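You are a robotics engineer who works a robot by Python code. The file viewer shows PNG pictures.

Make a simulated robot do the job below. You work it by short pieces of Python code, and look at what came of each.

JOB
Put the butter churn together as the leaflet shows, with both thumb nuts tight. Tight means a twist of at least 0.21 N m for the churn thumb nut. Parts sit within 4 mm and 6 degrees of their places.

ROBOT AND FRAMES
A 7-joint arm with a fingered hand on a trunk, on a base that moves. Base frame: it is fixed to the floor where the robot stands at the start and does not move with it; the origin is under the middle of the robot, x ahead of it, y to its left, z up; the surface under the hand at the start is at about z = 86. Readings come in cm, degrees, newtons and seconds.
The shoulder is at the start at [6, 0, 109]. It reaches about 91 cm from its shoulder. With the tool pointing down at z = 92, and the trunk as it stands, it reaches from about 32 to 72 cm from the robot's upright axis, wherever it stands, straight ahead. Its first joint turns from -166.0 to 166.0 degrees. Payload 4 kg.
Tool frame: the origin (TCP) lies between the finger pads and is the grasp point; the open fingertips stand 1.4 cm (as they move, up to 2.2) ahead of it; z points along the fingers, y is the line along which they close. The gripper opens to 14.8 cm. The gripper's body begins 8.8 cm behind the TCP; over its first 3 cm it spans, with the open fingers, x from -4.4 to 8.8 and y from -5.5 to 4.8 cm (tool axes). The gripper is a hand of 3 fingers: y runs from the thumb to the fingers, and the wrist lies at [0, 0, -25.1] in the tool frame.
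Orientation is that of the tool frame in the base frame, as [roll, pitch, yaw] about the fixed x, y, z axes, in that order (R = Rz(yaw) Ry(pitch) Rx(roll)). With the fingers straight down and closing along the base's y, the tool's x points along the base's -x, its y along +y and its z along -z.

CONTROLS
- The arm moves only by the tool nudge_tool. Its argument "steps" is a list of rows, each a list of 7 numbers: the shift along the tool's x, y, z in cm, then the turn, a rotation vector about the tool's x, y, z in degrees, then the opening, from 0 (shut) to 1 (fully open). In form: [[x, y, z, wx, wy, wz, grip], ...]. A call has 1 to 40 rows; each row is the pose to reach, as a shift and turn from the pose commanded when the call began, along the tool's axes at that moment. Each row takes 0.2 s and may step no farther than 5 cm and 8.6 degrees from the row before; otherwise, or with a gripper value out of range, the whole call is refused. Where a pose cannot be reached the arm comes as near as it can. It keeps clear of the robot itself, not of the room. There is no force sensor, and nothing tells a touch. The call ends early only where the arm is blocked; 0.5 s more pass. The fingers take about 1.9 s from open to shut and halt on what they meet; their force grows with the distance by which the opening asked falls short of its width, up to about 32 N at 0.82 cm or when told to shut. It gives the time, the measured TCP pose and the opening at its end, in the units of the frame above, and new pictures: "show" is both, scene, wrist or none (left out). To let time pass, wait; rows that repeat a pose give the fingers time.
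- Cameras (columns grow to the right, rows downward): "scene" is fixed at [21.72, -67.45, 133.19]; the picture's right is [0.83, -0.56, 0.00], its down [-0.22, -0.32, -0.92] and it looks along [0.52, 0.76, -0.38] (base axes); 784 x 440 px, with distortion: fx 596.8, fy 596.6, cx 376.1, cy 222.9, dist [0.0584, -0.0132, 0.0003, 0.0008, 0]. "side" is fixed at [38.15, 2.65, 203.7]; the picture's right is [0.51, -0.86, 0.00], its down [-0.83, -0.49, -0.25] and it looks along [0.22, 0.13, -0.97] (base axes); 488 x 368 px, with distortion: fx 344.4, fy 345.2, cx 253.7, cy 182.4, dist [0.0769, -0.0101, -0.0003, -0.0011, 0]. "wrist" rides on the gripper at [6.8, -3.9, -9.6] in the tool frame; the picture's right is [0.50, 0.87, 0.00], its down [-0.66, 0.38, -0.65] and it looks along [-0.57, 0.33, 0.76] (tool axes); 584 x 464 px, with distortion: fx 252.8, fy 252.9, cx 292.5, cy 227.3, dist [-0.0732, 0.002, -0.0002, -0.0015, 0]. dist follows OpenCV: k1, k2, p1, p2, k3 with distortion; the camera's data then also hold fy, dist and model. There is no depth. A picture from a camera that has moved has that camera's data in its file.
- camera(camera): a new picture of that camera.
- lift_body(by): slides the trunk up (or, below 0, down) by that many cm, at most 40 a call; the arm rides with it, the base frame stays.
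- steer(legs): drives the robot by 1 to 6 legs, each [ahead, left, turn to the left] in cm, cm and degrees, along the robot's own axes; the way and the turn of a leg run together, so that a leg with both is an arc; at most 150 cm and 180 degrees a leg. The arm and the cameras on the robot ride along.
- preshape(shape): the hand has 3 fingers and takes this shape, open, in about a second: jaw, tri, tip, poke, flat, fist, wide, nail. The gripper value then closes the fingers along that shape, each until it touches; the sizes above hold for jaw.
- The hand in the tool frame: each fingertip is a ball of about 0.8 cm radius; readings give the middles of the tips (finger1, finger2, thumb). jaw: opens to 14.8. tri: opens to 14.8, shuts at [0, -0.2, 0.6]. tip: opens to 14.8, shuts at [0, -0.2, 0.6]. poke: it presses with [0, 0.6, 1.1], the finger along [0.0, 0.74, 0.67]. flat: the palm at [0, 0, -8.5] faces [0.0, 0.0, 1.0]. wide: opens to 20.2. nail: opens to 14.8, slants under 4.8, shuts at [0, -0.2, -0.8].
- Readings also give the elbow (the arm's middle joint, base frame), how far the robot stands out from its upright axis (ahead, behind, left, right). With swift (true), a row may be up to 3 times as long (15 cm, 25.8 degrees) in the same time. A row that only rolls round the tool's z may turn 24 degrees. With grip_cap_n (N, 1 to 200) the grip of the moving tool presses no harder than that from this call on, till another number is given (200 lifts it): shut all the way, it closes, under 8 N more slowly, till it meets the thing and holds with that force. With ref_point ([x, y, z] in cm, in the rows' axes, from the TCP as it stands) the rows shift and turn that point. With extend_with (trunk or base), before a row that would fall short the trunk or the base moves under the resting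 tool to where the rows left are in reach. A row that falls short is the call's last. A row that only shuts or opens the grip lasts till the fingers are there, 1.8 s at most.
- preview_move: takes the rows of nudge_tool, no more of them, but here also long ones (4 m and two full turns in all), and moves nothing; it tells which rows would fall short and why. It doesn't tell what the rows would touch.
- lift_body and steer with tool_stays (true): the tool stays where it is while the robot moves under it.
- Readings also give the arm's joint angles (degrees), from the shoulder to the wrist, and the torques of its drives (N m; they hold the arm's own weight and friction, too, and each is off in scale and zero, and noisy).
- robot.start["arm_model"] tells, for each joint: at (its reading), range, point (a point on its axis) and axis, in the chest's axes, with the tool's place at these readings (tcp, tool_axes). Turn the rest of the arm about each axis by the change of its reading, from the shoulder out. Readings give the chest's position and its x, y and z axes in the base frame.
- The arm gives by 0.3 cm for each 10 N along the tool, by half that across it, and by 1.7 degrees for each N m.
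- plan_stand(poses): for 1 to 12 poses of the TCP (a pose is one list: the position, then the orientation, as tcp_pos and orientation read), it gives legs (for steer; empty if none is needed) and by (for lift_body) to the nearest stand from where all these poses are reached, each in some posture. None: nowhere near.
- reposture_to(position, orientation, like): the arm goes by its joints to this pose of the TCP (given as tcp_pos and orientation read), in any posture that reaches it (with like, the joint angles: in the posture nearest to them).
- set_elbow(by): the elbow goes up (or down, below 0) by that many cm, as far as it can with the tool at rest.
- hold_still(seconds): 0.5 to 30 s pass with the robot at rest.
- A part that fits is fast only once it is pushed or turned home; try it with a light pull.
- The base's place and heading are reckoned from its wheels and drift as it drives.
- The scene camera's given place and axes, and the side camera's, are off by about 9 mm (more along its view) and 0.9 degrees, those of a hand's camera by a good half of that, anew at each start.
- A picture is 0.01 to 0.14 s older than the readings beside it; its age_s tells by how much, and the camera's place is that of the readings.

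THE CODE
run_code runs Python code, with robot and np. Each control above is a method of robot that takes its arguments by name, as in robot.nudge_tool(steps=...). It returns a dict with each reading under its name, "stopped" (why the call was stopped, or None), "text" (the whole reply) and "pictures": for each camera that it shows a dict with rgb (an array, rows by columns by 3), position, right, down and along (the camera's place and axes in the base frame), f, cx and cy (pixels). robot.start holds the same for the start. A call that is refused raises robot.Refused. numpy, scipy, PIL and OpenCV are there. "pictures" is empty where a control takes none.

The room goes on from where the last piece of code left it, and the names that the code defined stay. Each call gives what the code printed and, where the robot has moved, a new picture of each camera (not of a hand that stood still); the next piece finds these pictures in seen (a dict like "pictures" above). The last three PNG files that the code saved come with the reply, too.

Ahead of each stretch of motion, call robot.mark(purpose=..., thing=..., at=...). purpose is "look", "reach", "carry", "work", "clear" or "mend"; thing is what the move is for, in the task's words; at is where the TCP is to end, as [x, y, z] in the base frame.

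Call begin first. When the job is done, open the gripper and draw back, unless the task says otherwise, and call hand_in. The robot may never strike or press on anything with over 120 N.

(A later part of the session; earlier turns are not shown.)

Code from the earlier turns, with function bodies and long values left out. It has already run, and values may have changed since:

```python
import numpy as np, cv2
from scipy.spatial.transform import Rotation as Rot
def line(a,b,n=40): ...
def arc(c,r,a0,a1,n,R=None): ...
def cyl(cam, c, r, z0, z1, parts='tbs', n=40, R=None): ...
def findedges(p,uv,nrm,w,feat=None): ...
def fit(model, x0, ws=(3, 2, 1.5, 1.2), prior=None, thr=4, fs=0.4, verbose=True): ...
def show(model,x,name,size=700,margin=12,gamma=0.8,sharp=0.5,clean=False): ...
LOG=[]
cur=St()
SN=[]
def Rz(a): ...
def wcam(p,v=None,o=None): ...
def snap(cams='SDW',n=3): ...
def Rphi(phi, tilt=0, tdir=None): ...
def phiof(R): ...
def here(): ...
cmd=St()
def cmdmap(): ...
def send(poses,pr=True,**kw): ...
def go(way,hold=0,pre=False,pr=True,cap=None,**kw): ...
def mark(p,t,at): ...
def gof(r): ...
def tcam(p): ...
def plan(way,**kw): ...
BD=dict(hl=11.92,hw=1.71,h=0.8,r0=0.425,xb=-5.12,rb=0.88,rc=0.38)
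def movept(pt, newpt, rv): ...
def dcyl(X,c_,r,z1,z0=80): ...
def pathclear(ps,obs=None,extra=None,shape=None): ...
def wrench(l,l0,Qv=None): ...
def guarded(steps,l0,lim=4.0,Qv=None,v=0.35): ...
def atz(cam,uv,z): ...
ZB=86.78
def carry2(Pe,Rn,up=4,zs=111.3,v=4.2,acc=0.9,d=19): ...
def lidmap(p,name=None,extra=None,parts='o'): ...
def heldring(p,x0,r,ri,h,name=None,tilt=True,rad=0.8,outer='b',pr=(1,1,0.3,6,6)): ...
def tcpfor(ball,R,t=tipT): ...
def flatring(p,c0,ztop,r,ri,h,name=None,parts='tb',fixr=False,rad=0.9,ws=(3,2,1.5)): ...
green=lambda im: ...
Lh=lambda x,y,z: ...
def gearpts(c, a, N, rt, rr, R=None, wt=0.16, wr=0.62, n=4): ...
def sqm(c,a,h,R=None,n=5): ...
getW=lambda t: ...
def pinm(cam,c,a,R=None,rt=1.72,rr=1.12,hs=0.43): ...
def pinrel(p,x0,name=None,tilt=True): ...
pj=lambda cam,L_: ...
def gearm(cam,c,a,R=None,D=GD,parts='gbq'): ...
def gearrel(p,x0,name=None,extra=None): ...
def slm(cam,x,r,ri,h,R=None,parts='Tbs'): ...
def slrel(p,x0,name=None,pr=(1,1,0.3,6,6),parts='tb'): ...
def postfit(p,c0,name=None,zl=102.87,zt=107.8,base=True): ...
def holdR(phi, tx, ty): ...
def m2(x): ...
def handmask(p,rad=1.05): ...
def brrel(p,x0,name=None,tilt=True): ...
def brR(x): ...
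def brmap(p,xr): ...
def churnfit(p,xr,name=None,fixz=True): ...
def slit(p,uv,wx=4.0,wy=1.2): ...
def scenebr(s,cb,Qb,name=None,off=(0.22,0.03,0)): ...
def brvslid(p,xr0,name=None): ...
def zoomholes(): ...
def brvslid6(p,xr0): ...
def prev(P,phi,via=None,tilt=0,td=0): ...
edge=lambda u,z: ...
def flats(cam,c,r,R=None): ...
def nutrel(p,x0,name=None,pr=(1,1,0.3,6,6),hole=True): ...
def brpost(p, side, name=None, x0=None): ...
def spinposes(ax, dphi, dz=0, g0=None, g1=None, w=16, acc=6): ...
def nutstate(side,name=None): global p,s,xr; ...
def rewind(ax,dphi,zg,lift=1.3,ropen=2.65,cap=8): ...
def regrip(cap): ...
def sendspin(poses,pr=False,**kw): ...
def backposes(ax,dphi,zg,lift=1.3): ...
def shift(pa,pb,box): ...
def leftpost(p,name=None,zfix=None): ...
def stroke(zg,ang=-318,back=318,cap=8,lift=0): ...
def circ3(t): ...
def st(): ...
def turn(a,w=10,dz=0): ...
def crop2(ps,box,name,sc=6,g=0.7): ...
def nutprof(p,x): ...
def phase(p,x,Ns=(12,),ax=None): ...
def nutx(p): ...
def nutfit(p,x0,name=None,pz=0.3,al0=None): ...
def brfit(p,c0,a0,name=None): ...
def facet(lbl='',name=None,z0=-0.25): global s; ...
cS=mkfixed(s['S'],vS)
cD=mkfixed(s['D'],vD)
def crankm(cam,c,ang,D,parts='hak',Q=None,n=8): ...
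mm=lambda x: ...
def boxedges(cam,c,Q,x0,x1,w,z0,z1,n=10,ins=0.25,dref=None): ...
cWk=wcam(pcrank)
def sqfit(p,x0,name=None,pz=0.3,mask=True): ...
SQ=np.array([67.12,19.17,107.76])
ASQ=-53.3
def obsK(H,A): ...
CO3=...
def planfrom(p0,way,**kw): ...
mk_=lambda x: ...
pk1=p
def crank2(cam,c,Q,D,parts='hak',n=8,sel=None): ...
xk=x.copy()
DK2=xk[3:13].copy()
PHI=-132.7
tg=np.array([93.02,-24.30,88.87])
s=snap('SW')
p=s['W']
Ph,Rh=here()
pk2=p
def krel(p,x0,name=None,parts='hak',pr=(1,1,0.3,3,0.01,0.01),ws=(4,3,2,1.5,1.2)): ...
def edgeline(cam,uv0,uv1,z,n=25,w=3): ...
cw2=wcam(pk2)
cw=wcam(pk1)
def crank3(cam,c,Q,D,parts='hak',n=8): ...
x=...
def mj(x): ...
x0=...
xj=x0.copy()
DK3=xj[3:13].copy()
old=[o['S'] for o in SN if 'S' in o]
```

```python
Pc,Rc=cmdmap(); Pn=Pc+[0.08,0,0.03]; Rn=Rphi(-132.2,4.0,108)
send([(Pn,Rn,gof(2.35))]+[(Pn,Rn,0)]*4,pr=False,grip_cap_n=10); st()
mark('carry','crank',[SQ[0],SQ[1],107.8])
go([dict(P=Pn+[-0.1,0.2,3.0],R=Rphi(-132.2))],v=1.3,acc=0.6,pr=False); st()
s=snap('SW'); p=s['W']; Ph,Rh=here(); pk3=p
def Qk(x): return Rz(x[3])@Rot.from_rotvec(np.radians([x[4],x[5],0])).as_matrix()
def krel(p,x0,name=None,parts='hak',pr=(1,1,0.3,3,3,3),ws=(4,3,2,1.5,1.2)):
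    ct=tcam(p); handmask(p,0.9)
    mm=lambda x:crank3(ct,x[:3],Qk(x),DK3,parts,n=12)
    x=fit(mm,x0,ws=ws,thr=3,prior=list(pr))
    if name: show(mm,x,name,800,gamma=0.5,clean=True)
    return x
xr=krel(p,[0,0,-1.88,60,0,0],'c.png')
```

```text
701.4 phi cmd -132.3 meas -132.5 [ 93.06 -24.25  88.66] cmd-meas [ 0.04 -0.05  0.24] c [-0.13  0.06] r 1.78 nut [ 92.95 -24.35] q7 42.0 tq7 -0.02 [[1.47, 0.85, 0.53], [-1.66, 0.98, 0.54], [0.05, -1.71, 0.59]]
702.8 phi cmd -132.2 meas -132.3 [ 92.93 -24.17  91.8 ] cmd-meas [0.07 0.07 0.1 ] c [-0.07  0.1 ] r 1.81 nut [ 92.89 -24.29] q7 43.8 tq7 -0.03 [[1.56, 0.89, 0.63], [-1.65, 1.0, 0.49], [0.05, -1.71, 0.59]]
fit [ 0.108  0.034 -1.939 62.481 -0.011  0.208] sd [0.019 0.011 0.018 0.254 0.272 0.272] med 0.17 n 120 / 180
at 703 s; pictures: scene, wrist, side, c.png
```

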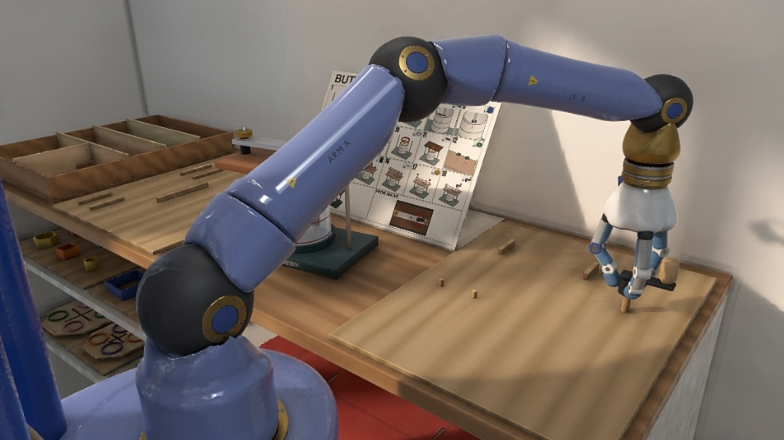

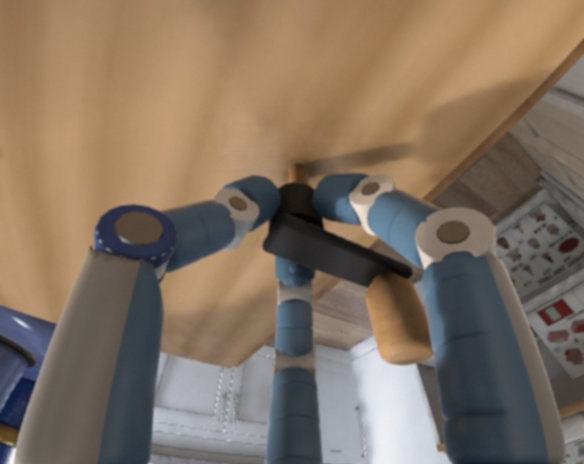

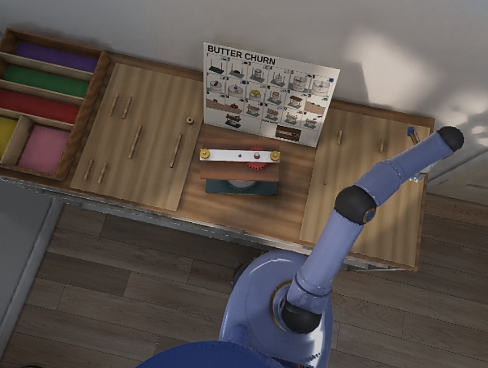

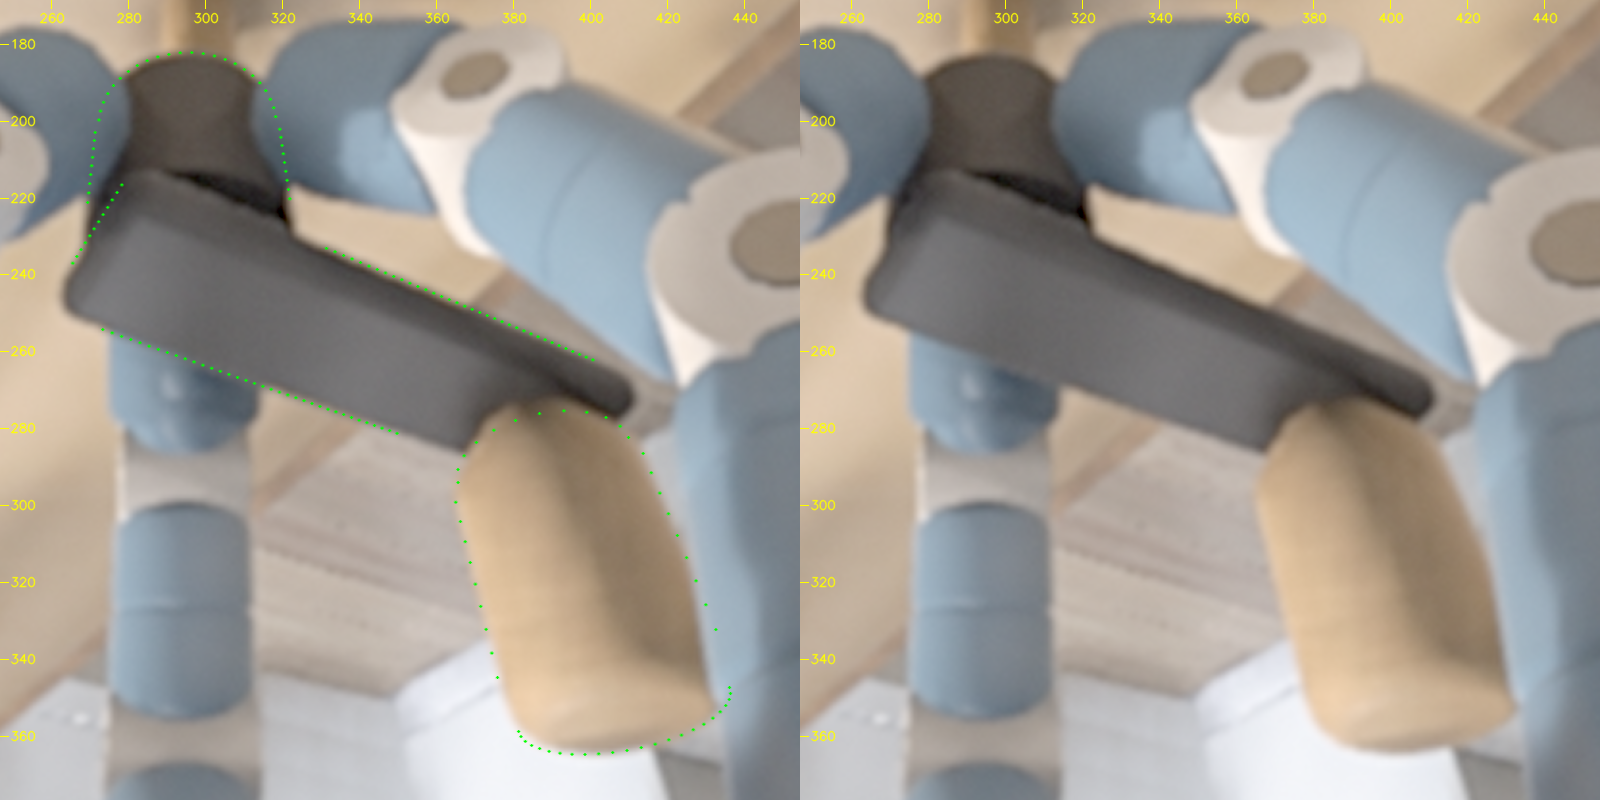

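```python
PHI=ASQ-xr[3]; Qh=Rz(PHI); hov=np.array([SQ[0]+0.1,SQ[1]-0.05,107.76+3.0])-Qh@xr[:3]+[0,0,0.15]; print(hov,PHI)
Pc,Rc=cmdmap()
way=[dict(P=Pc+[-1.2,2.0,4.0]),dict(P=np.array([77.5,2.0,112.0]),R=Rphi(PHI-4)),dict(P=hov+[1.6,-2.8,0.5],R=Rphi(PHI)),dict(P=hov,R=Rphi(PHI))]
ps=plan(way,v=3.8,acc=0.9)
for P,R,g in ps: print(P.round(1),round(phiof(R)),round(g,2))
ex=np.array([Rphi(0).T@(xr[:3]+Qk(xr)@q) for q in ([1.2,0,0],[-1.2,0,0],[0,1.2,0],[0,-1.2,0],[5.6,0.9,2.5],[5.6,-0.9,2.5])])
print(pathclear(ps,{**CO3,'peg':lambda X:dcyl(X,[93,-24.2],0.5,ZB+2.3)},extra=ex))
go(way,pre=True,v=3.8,acc=0.9)
```

```text
[ 67.236  19.232 112.849] -115.78091180231199
[ 92.7 -23.7  92.8] -132 0.0
[ 92.3 -22.9  94.3] -132 0.0
[ 91.4 -21.4  96.2] -132 0.0
[ 89.9 -18.9  98. ] -131 0.0
[ 88.3 -16.2  99.8] -129 0.0
[ 86.7 -13.5 101.6] -128 0.0
[ 85.1 -10.8 103.5] -126 0.0
[ 83.5  -8.1 105.3] -125 0.0
[ 81.9  -5.3 107.1] -124 0.0
[ 80.2  -2.6 108.9] -122 0.0
[ 78.6   0.1 110.7] -121 0.0
[ 76.9   3.  111.9] -120 0.0
[ 75.1   6.  112.4] -119 0.0
[ 73.2   9.1 112.7] -118 0.0
[ 71.3  12.3 113. ] -117 0.0
[ 69.7  15.1 113.2] -116 0.0
[ 68.4  17.2 113.2] -116 0.0
[ 67.6  18.5 113. ] -116 0.0
[ 67.2  19.2 112.8] -116 0.0
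{'sq': (3.19, 18), 'postR': (3.3, 15), 'nutR': (3.97, 14), 'nutL': (11.36, 18), 'bridge': (5.21, 18), 'lid': (8.01, 18), 'leaf': (13.94, 7), 'wall': (12.12, 0), 'stick1': (7.75, 0), 'board': (3.39, 0), 'peg': (1.23, 0)}
19 every row is in reach
fingertips at the last pose, as now bent (base frame): [[70.7, 19.8, 112.1], [68.1, 17.9, 112.2], [67.9, 21.1, 112.1]]
at 703 s; pictures: scene, wrist, side
```

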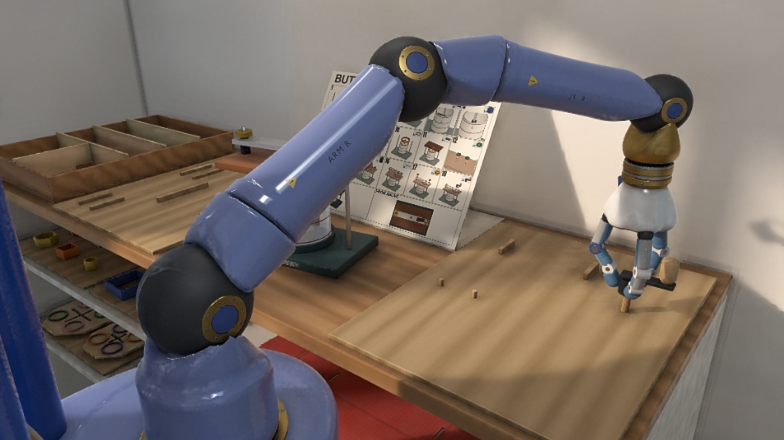

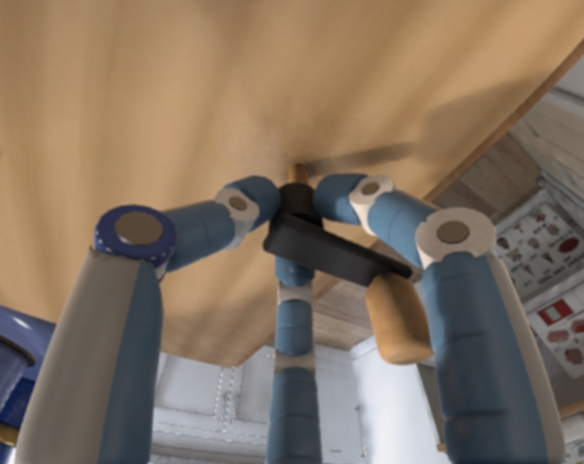

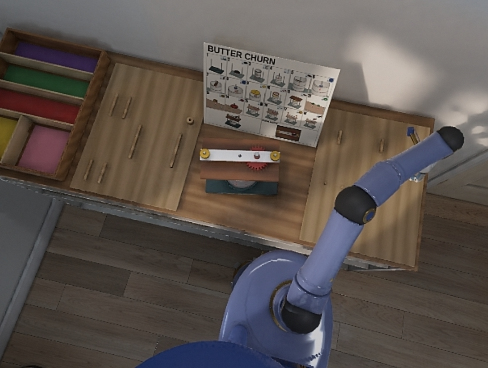

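```python
go(way,v=3.8,acc=0.9,pr=False); st(); l0k=LOG[-1]
s=snap('SDW',n=4); p=s['W']; Ph,Rh=here(); pk4=p
xr=krel(p,xr,'c.png')
crop2([p],(220,90,380,230),'d.png',sc=7,g=0.7)
crop2([s['S']],(270,95,380,180),'e.png',sc=10,g=0.7)
```

```text
707.0 phi cmd -115.8 meas -115.9 [ 67.14  19.3  112.77] cmd-meas [ 0.1  -0.07  0.08] c [-0.16  0.12] r 1.84 nut [67.07 19.11] q7 90.0 tq7 -0.07 [[1.53, 0.84, 0.49], [-1.79, 0.98, 0.48], [0.05, -1.71, 0.59]]
fit [ 0.063 -0.01  -1.917 61.156  1.576  1.184] sd [0.019 0.012 0.018 0.269 0.266 0.301] med 0.23 n 116 / 180
at 707 s; pictures: scene, wrist, side, c.png, d.png, e.png
```

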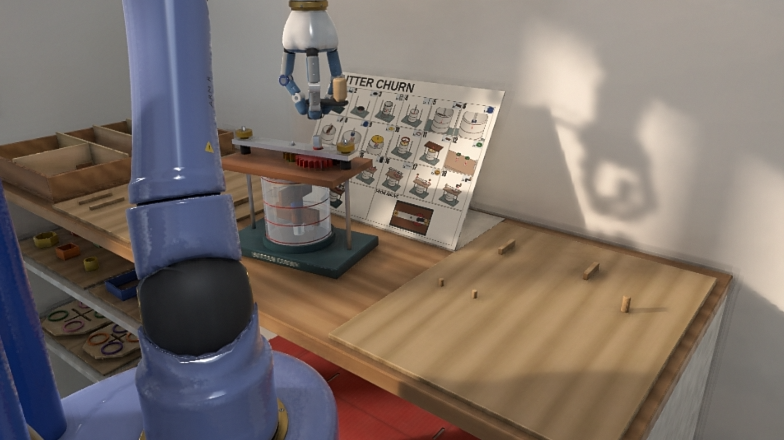

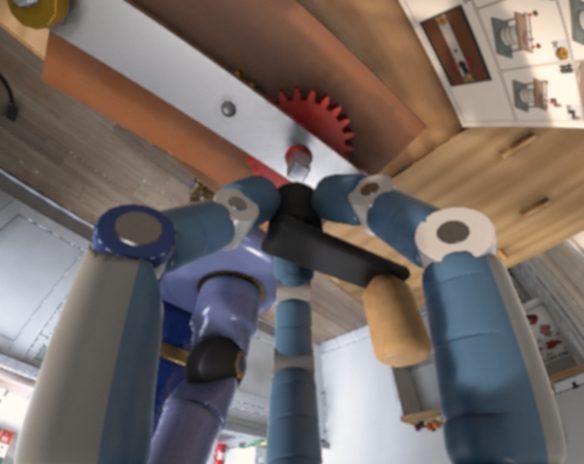

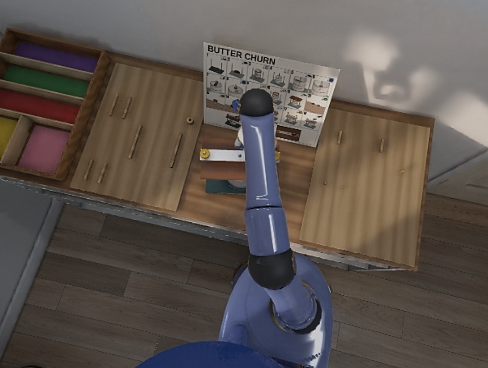

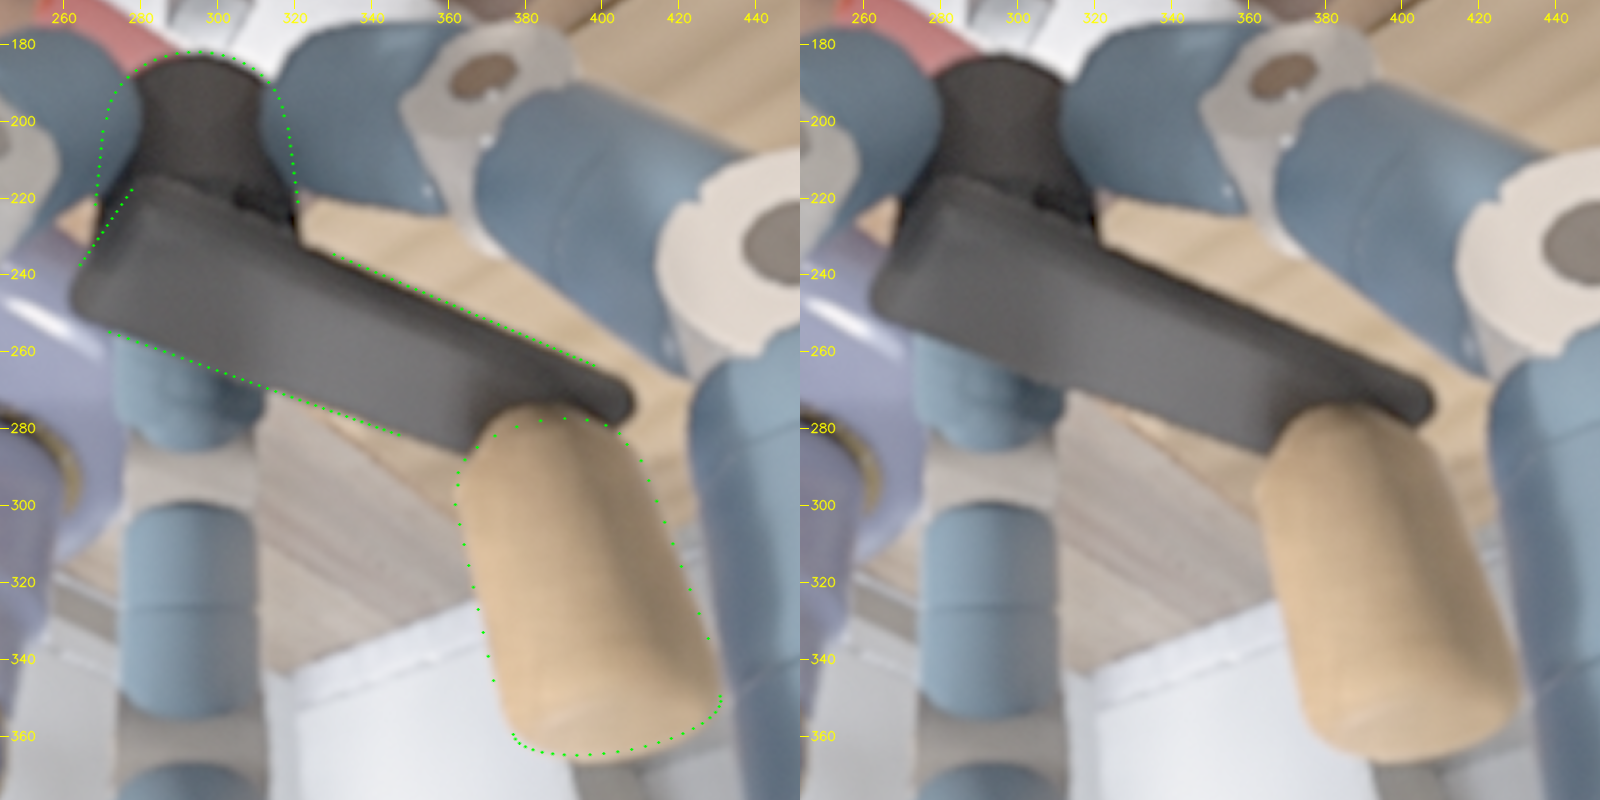

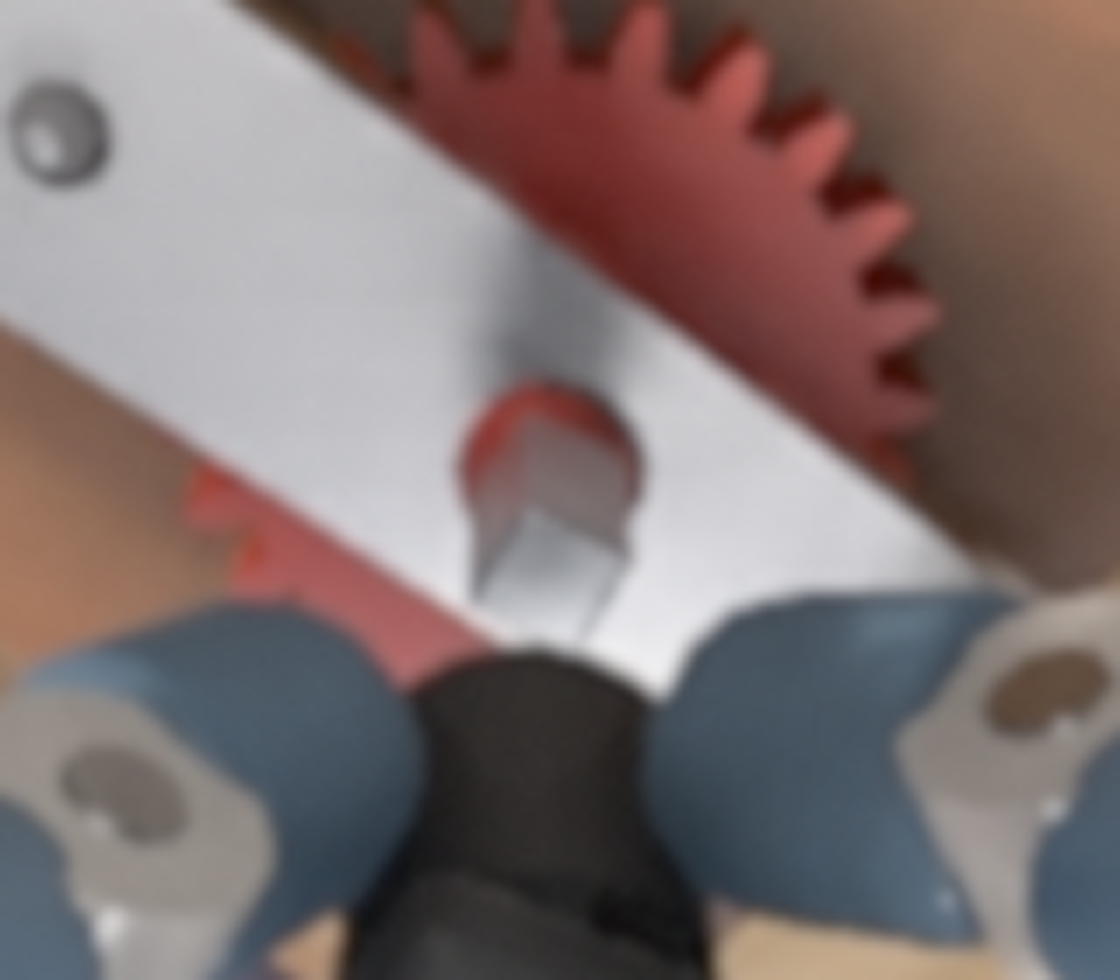

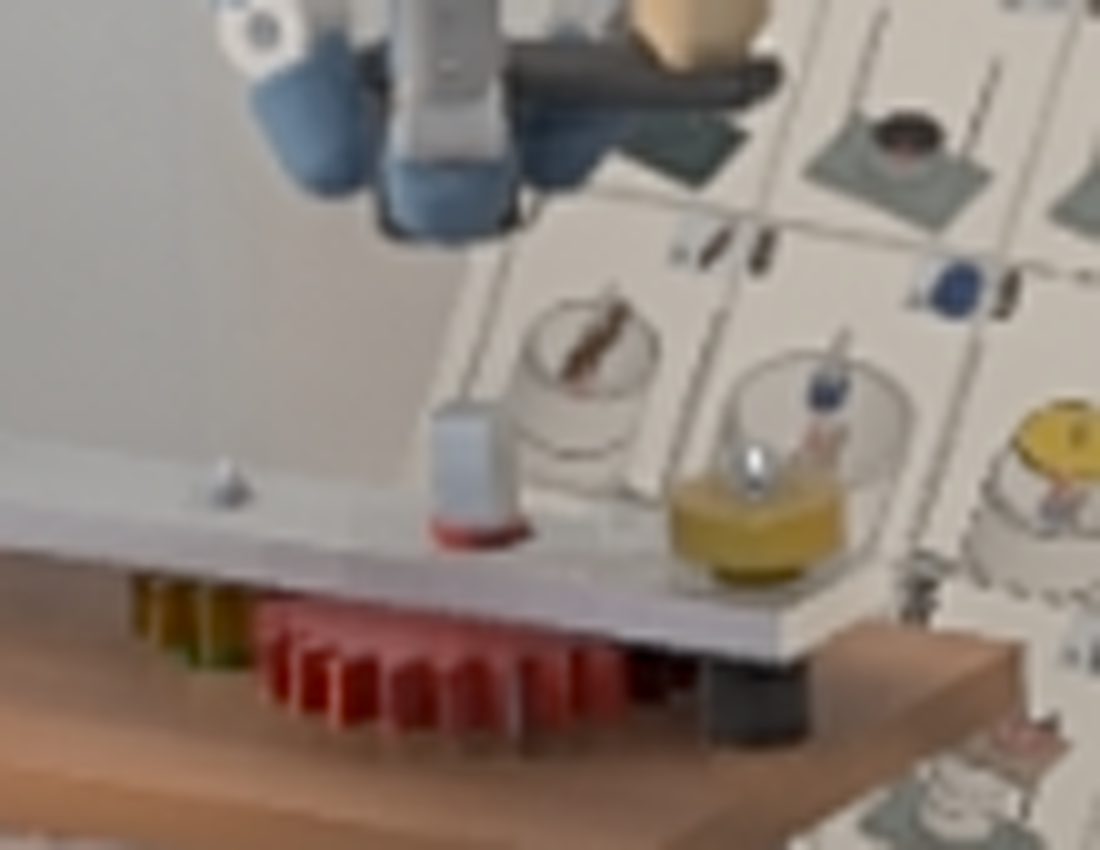

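```python
print(BD)
def crankmask(p,xr):
    ct=tcam(p); handmask(p,0.95); mk=p['mask'].astype(np.uint8); Q=Qk(xr); c=np.array(xr[:3]); rh,h,t,w,a,L,b,rk,hk,gap=DK3
    for H in (np.vstack([arc(c,rh+0.06,0,6.28,24,Q),arc(c+Q[:,2]*h,rh+0.06,0,6.28,24,Q)]),np.array([c+Q@[i,j,k] for i in(-a-.05,L+1.2) for j in(-w-.1,w+.1) for k in (h-.05,h+t+.05)]),np.vstack([arc(c+Q@[L,0,h],rk+.1,0,6.28,24,Q),arc(c+Q@[L,0,h+t+hk],rk+.1,0,6.28,24,Q)])):
        cv2.fillConvexPoly(mk,cv2.convexHull(ct.proj(H).round().astype(np.int32)),1)
    p['mask']=mk>0
def topfit(p,xr,x0,name=None,top=True,pz=0.3):
    # x: square x,y, bridge top z, square angle, bridge angle, bridge lateral offset, gear phase, square top over the bridge, boss over bridge
    cw=wcam(p); crankmask(p,xr)
    d=Rz(-x0[3])@(cw.pos-np.array(x0[:3])); a=np.degrees(np.arctan2(d[1],d[0])); df=lambda k:abs((k-a+180)%360-180)
    def mm(x):
        c=np.array(x[:3]); Q=Rz(x[4]); cb=c+Q@[0,x[5],0]; o=[]
        for sg in (-1,1): o.append(line(cb+Q@[-13,sg*1.7,0],cb+Q@[3.2,sg*1.7,0],50))
        S1=sqm(c+[0,0,x[7]],x[3],0.524,n=8); S0=sqm(c+[0,0,x[8]],x[3],0.524,n=8)
        for k in range(4):
            if top: o.append(S1[k])
            if df(90*k)<80: o.append(S0[k])
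            if 45<df(45+90*k)<135:
                e=c+Rz(x[3]+45+90*k)@[0.524*2**.5,0,0]; o.append(line(e+[0,0,0.6],e+[0,0,1.9],8))
        aa=np.radians(a+x0[3]); o.append(arc(cb,BD['rb'],aa-1.5,aa+1.5,20))
        for k in gearpts(c+[0,0,104.47-105.7],x[6],24,3.75,3.2,wt=0.2,n=3):
            o.append(k) if mm.keep is None or mm.keep[len(o)-mm.n0] and False else None
        return [(cw,k) for k in o]
    mm.keep=None
    G0=gearpts(np.array(x0[:3])+[0,0,-1.23],x0[6],24,3.75,3.2,wt=0.2,n=3); nb=Rz(x0[4])@[0,1,0]; nb=nb*np.sign(nb@(cw.pos-np.array(x0[:3])))
    keep=[i for i,k in enumerate(G0) if ((k.mean(0)-x0[:3])@nb)>2.6]
    def m2(x):
        o=mm(x); n0=len(o)-len(G0); return o[:n0]+[o[n0+i] for i in keep]
    x=fit(m2,x0,ws=(4,3,2,1.5,1.2),thr=2.5,prior=[1,1,pz,3,2,0.03,3,0.05,0.05])
    if name: show(m2,x,name,1000,margin=10)
    return x
xt=topfit(p,xr,[67.25,19.17,105.7,-53.3,-61.8,0,-53.3,2.08,0.15],'c.png')
hub=Ph+Rh@Rphi(0).T@xr[:3]; Qw=Rh@Rphi(0).T@Qk(xr); print('hub',hub.round(2),'axis',np.degrees(Qw[:2,2]).round(1),'yaw %.1f'%np.degrees(np.arctan2(Qw[1,0],Qw[0,0])))
```

```text
{'hl': 11.92, 'hw': 1.7, 'h': 0.8, 'r0': 0.42, 'xb': -5.12, 'rb': 0.876, 'rc': 0.42}
fit [ 67.163  19.172 105.804 -55.412 -61.928   0.014 -53.304   2.193   0.148] sd [0.009 0.014 0.032 1.504 0.047 0.011 0.167 0.033 0.036] med 0.2 n 192 / 220
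hub [ 66.95  19.32 110.86] axis [-0.5 -2. ] yaw -54.8
at 707 s; pictures: c.png
```

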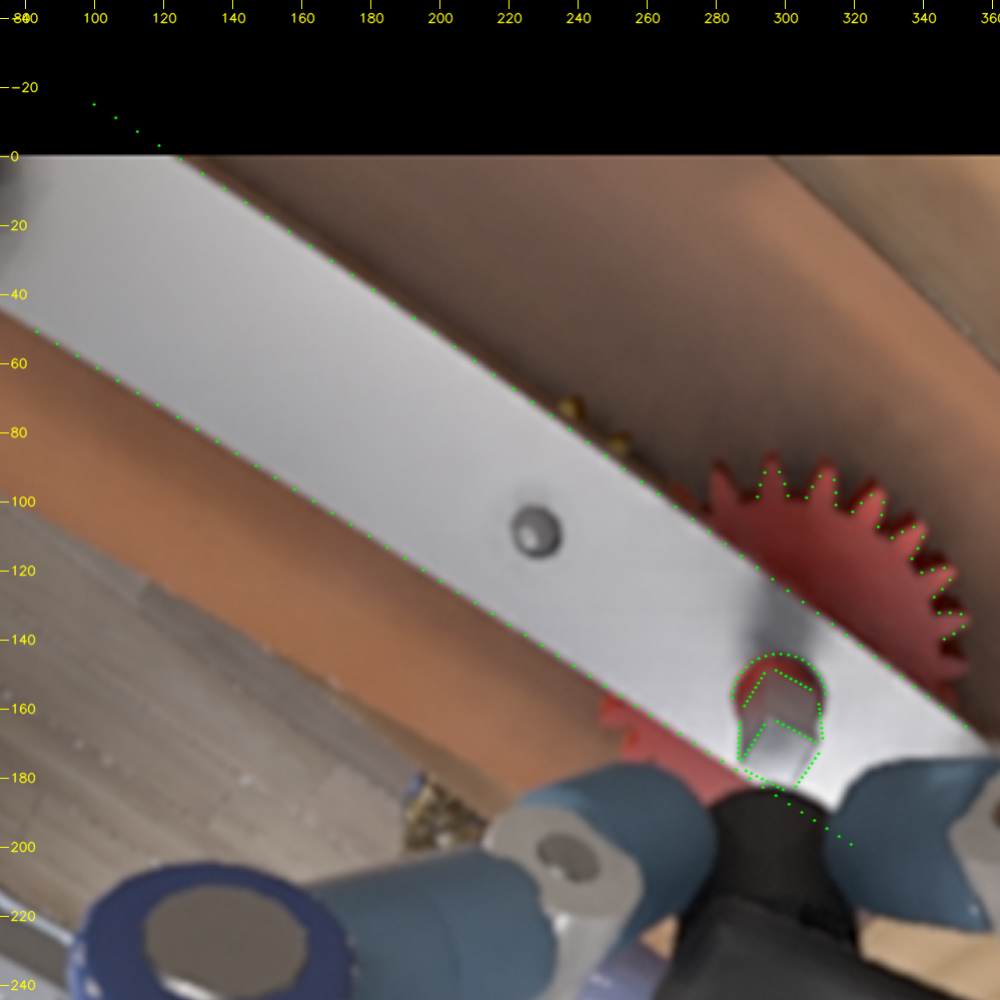

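```python
w=movept(hub,[xt[0],xt[1],xt[2]+2.1+0.65],[-1.6,0.4,1.4])
go([w],v=1.0,acc=0.5,pr=False); st(); l0k=LOG[-1]
def kstate(name1=None,name2=None,top=False):
    global s,p,xr,xt,hub,Qw,Ph,Rh
    s=snap('SW',n=4); p=s['W']; Ph,Rh=here()
    xr=krel(p,xr,name1,ws=(3,2,1.5,1.2)); x0=xt.copy(); x0[3]=x0[6]; x0[7]=2.1
    xt=topfit(p,xr,x0,name2,top=top)
    hub=Ph+Rh@Rphi(0).T@xr[:3]; Qw=Rh@Rphi(0).T@Qk(xr)
    print('hub',hub.round(2),'axis',np.degrees(Qw[:2,2]).round(1),'yaw %.1f'%np.degrees(np.arctan2(Qw[1,0],Qw[0,0])),'| square - hub',(xt[:2]-hub[:2]).round(2),'hub over bridge %.2f'%(hub[2]-xt[2]),'gear %.1f'%xt[6])
kstate('c.png','d.png')
crop2([s['S']],(270,95,380,180),'e.png',sc=10,g=0.7)
```

```text
708.1 phi cmd -114.4 meas -114.6 [ 67.45  19.19 110.48] cmd-meas [ 0.01 -0.05  0.06] c [-0.16  0.12] r 1.84 nut [67.39 19.  ] q7 88.4 tq7 -0.01 [[1.53, 0.84, 0.49], [-1.79, 0.98, 0.48], [0.05, -1.71, 0.59]]
fit [ 0.082  0.015 -1.935 61.777  1.615  0.193] sd [0.019 0.012 0.018 0.251 0.266 0.267] med 0.19 n 120 / 180
fit [ 67.136  19.149 105.601 -51.232 -61.926   0.022 -53.604   2.1     0.159] sd [0.01  0.015 0.025 2.016 0.045 0.011 0.177 0.067 0.029] med 0.18 n 151 / 185
hub [ 67.25  19.05 108.38] axis [-1.   0.4] yaw -52.8 | square - hub [-0.12  0.1 ] hub over bridge 2.78 gear -53.6
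at 708 s; pictures: scene, wrist, side, c.png, d.png, e.png
```

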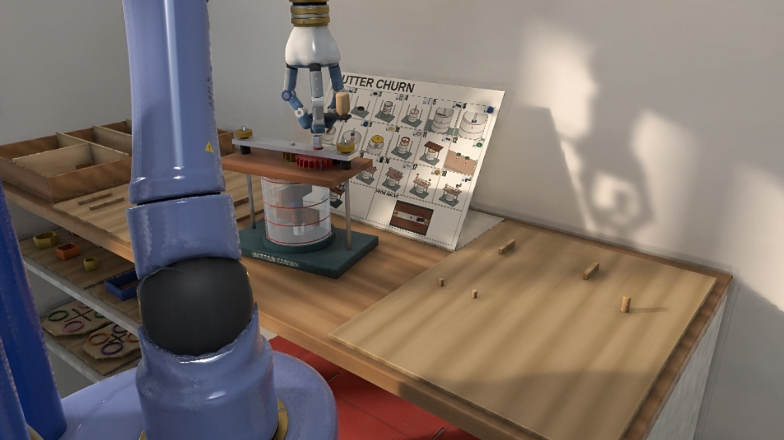

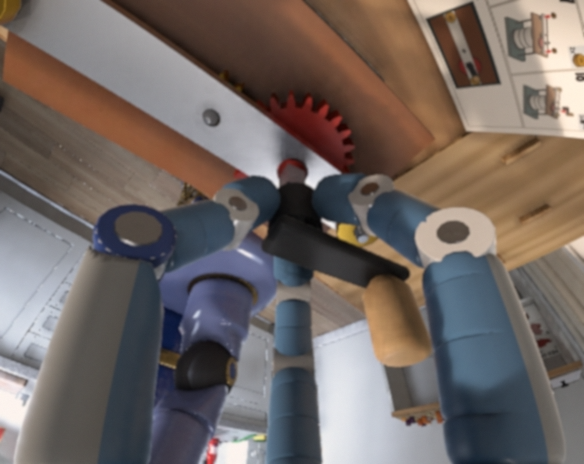

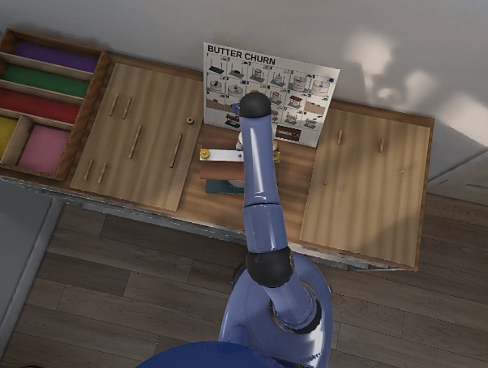

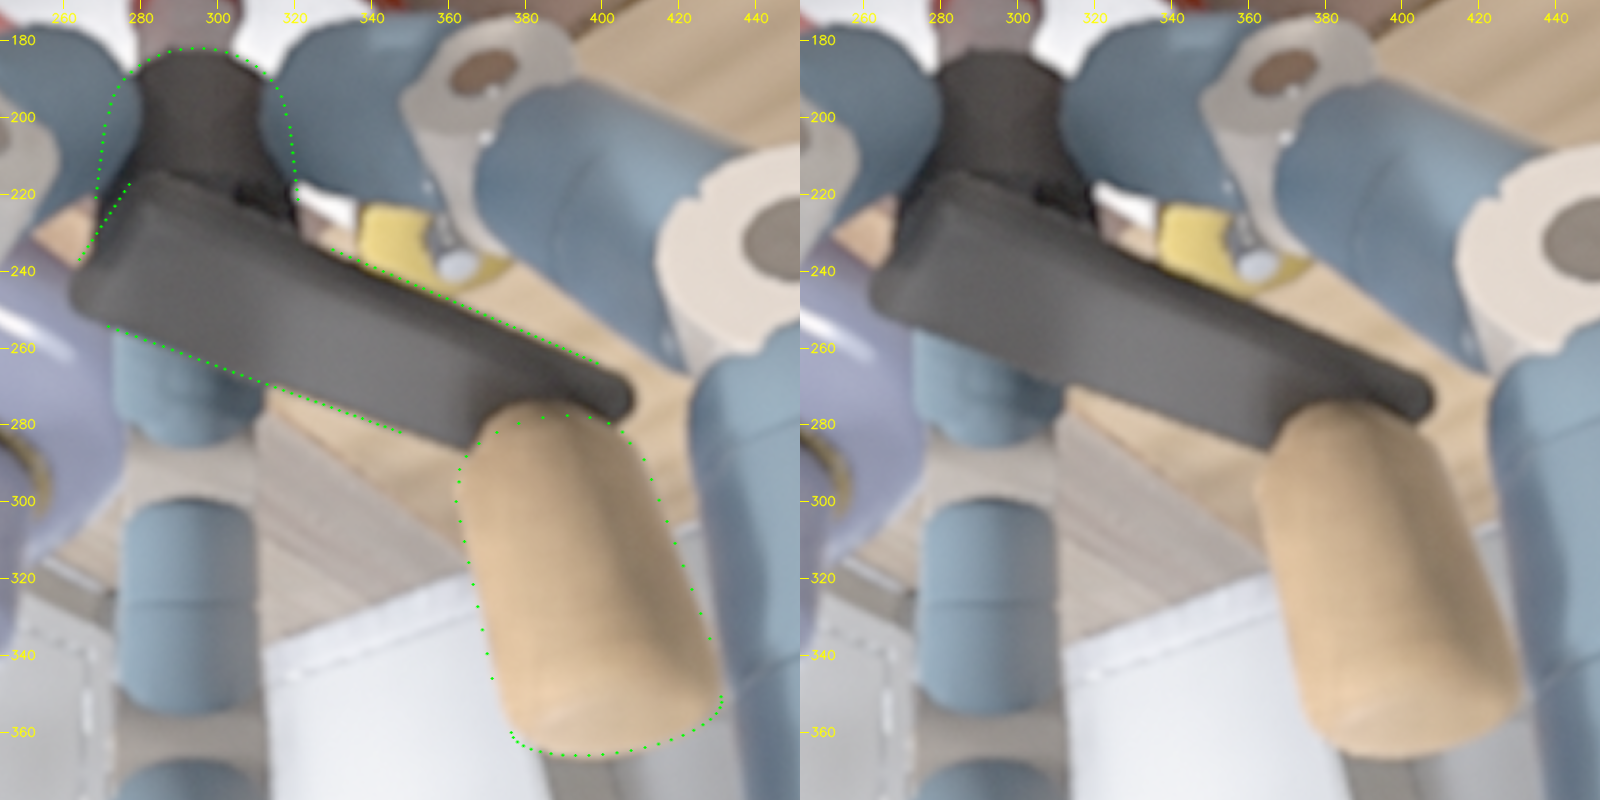

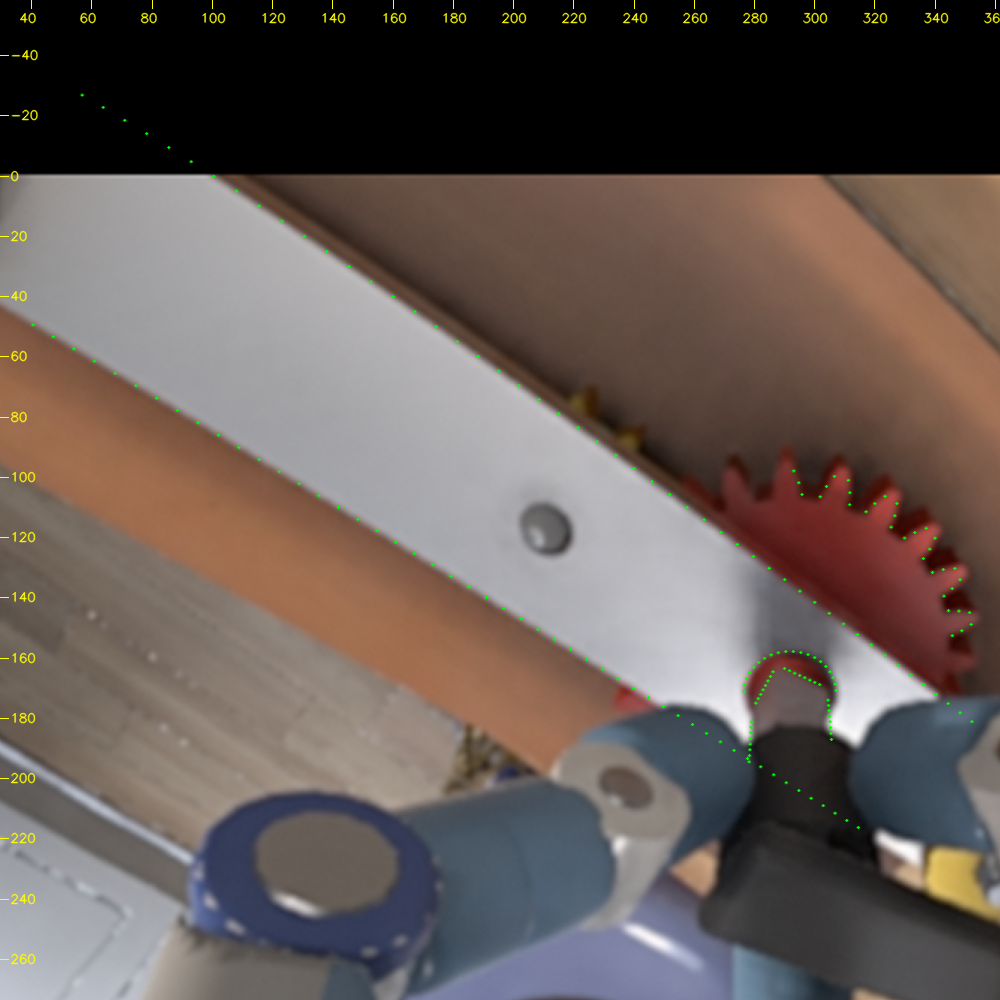

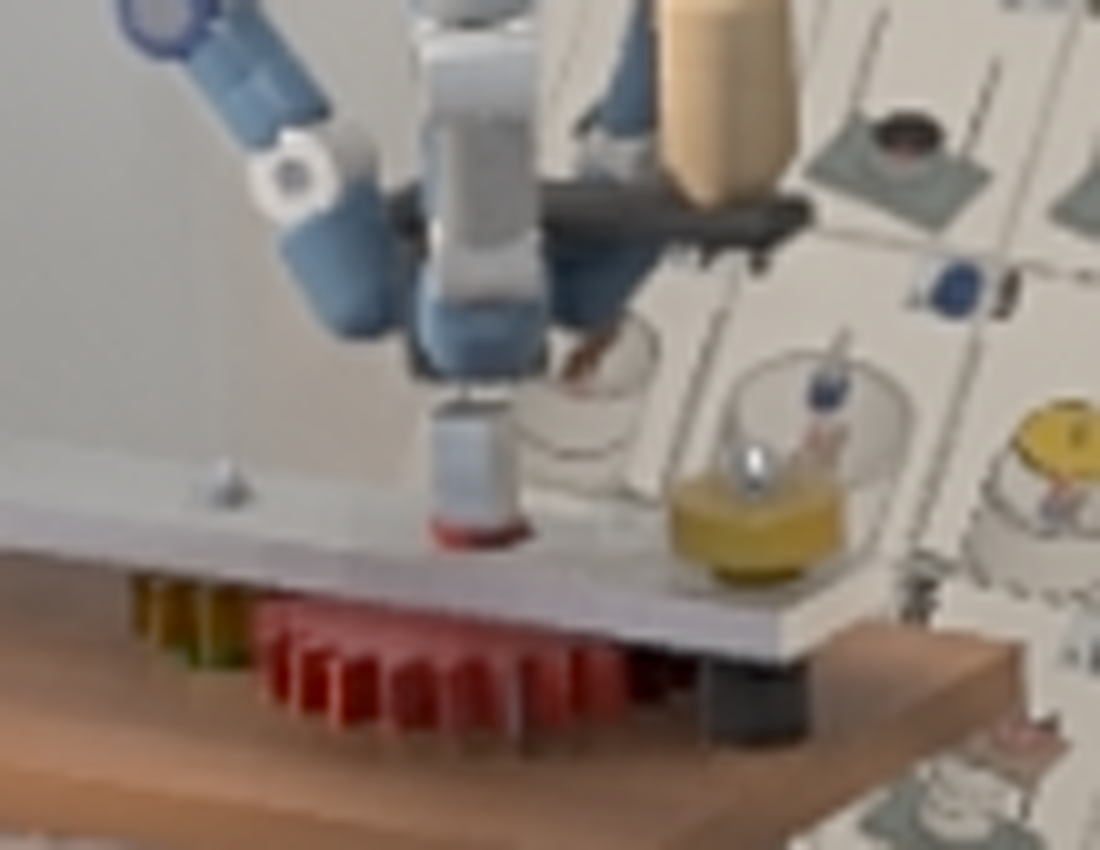

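```python
w=movept(hub,hub+[-0.11,0.09,-0.42],[0.1,0.5,-0.5])
go([w],v=0.35,acc=0.3,pr=False); st(); l0k=LOG[-1]
kstate()
d=xt[:2]-hub[:2]; print(d)
```

```text
709.0 phi cmd -114.9 meas -115.0 [ 67.32  19.33 109.92] cmd-meas [ 0.05 -0.11  0.2 ] c [-0.16  0.12] r 1.84 nut [67.25 19.14] q7 88.6 tq7 -0.06 [[1.53, 0.84, 0.49], [-1.79, 0.98, 0.48], [0.05, -1.71, 0.59]]
fit [ 0.083  0.016 -1.934 61.622  1.638  0.412] sd [0.019 0.013 0.018 0.25  0.257 0.279] med 0.19 n 119 / 180
fit [ 67.129  19.186 105.628 -52.709 -61.829   0.027 -53.574   2.1     0.173] sd [0.011 0.015 0.025 2.084 0.046 0.013 0.194 0.067 0.031] med 0.22 n 145 / 188
hub [ 67.16  19.24 107.96] axis [-0.4  0.3] yaw -53.3 | square - hub [-0.03 -0.06] hub over bridge 2.34 gear -53.6
[-0.033 -0.057]
at 709 s; pictures: scene, wrist, side
```

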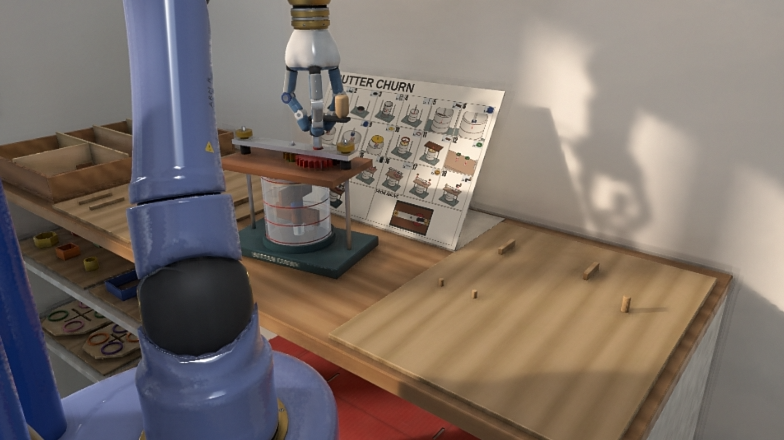

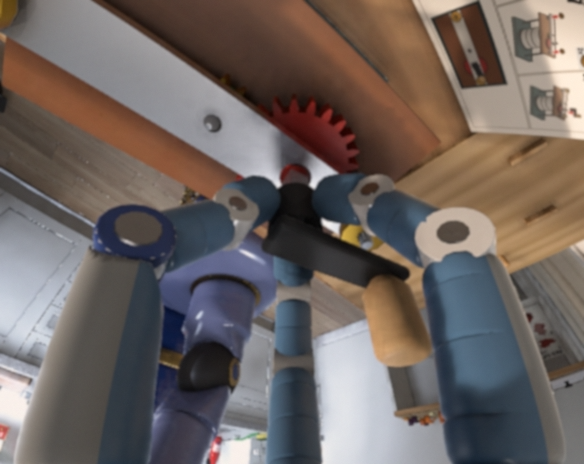

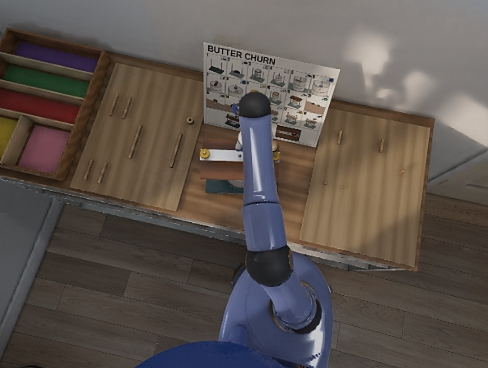

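```python
Pc,Rc=cmdmap(); go([dict(P=Pc+[-0.02,-0.04,-0.5])],v=0.3,acc=0.25,pr=False); F,T=wrench(LOG[-1],l0k); print(F,T,'lag',cur.P[2]-cmd.P[2])
ok=F[2]<3 and guarded([0.5],l0k,lim=3)
kstate()
crop2([s['S']],(270,95,380,180),'e.png',sc=10,g=0.7)
```

```text
[-0.1  0.5 -0.5] [-0.07 -0.06  0.03] lag -0.10628462828731244
z 108.96 lag -0.16 [-0.7  0.2 -1.1] [-0.   -0.19  0.05]
fit [ 0.095  0.018 -1.948 61.761  1.85   0.452] sd [0.024 0.012 0.021 0.293 0.259 0.327] med 0.17 n 117 / 180
fit [ 67.164  18.945 105.63  -19.871 -61.991   0.01  -53.677   2.1    -0.585] sd [0.012 0.015 0.022 3.619 0.049 0.013 0.189 0.067 0.033] med 0.21 n 131 / 188
hub [ 67.19  18.91 107.02] axis [-0.4  0.1] yaw -53.3 | square - hub [-0.02  0.03] hub over bridge 1.38 gear -53.7
at 710 s; pictures: scene, wrist, side, e.png
```

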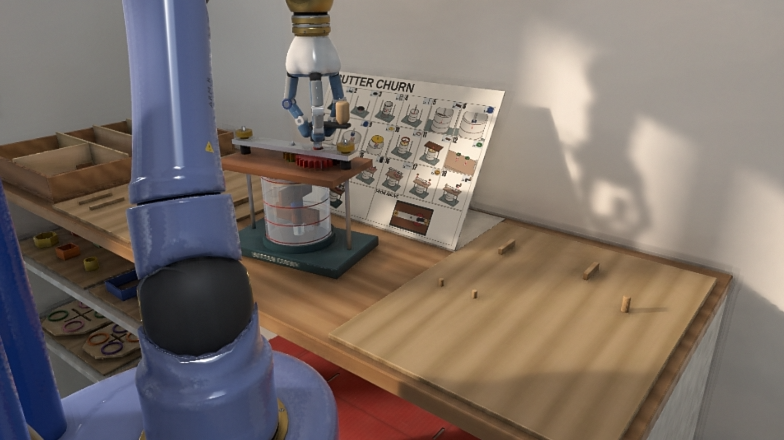

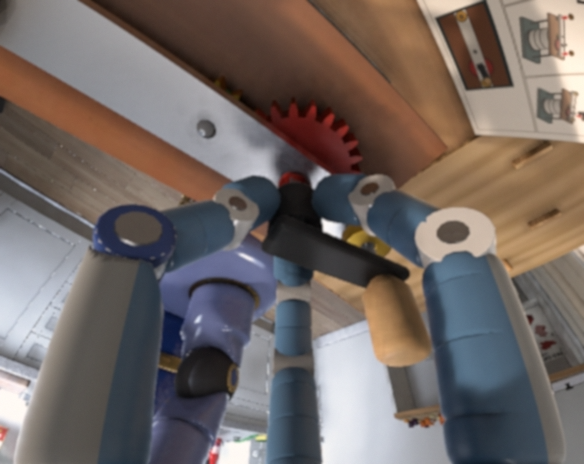

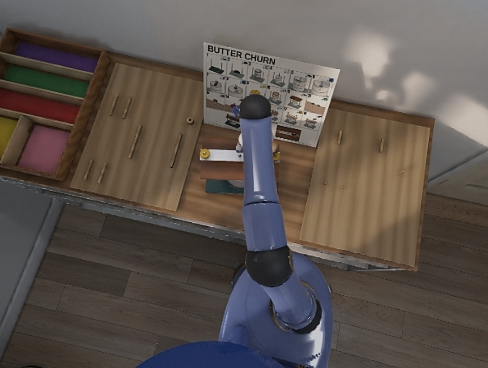

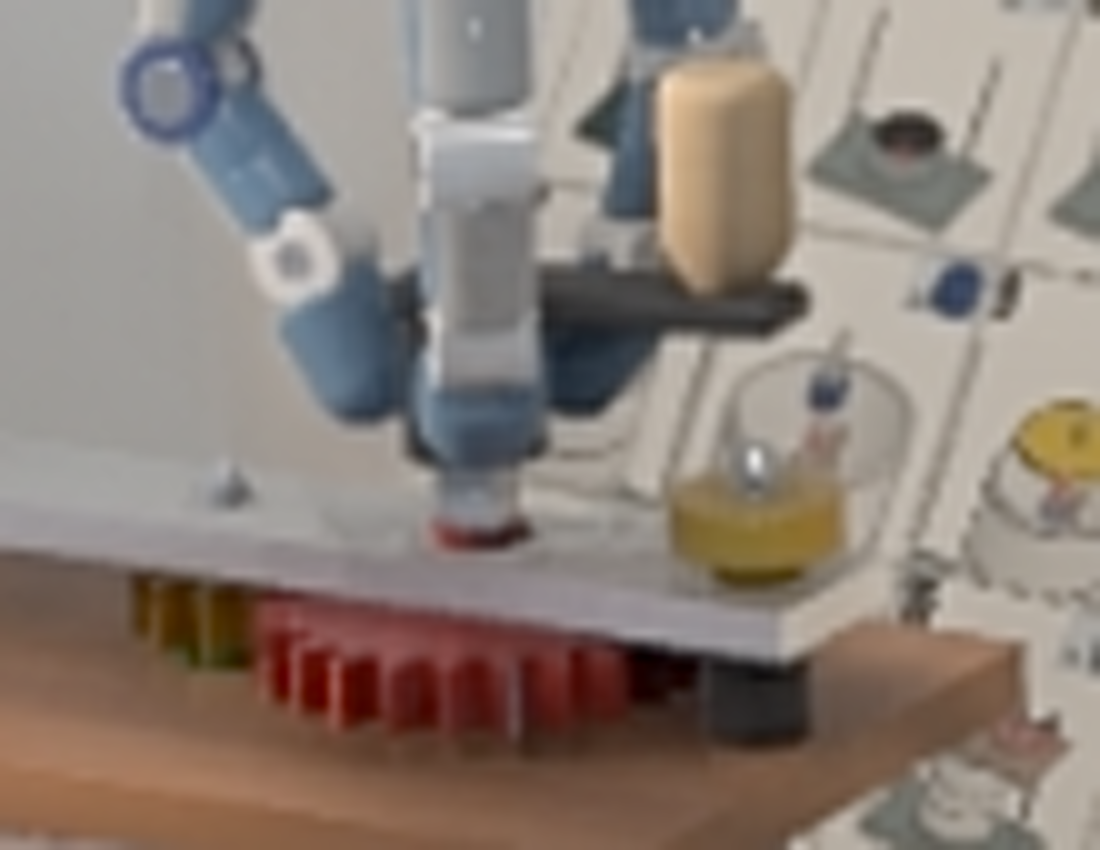

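```python
ok=guarded([0.95],l0k,lim=3,v=0.45)
mark('work','crank',cmdmap()[0]-[0,0,0.4])
if ok: ok=guarded([0.3,0.2,0.15],l0k,lim=4)
xt[3]=xt[6]; xt[8]=0.16
kstate('c.png')
crop2([s['S']],(270,95,380,180),'e.png',sc=10,g=0.7)
```

```text
z 107.96 lag -0.21 [-0.6 -0.1  0.1] [ 0.03 -0.15  0.07]
z 107.79 lag -0.08 [-0.4  0.   0.3] [-0.   -0.1   0.07]
z 107.68 lag 0.01 [-1.3  0.6  4. ] [-0.05 -0.13  0.04]
z 107.63 lag 0.11 [-0.5  0.2  5.8] [-0.06 -0.03  0.06]
fit [ 0.136 -0.013 -1.865 61.508  1.009  0.402] sd [0.035 0.012 0.027 0.289 0.289 0.354] med 0.17 n 114 / 180
fit [ 67.213  19.208 105.69  -53.677 -61.879  -0.021 -54.683   2.1     0.16 ] sd [0.02  0.032 0.019 4.    0.063 0.014 0.516 0.067 0.067] med 0.17 n 93 / 188
hub [ 67.21  19.08 105.86] axis [0.1 0.5] yaw -53.3 | square - hub [0.01 0.12] hub over bridge 0.17 gear -54.7
at 713 s; pictures: scene, wrist, side, c.png, e.png
```

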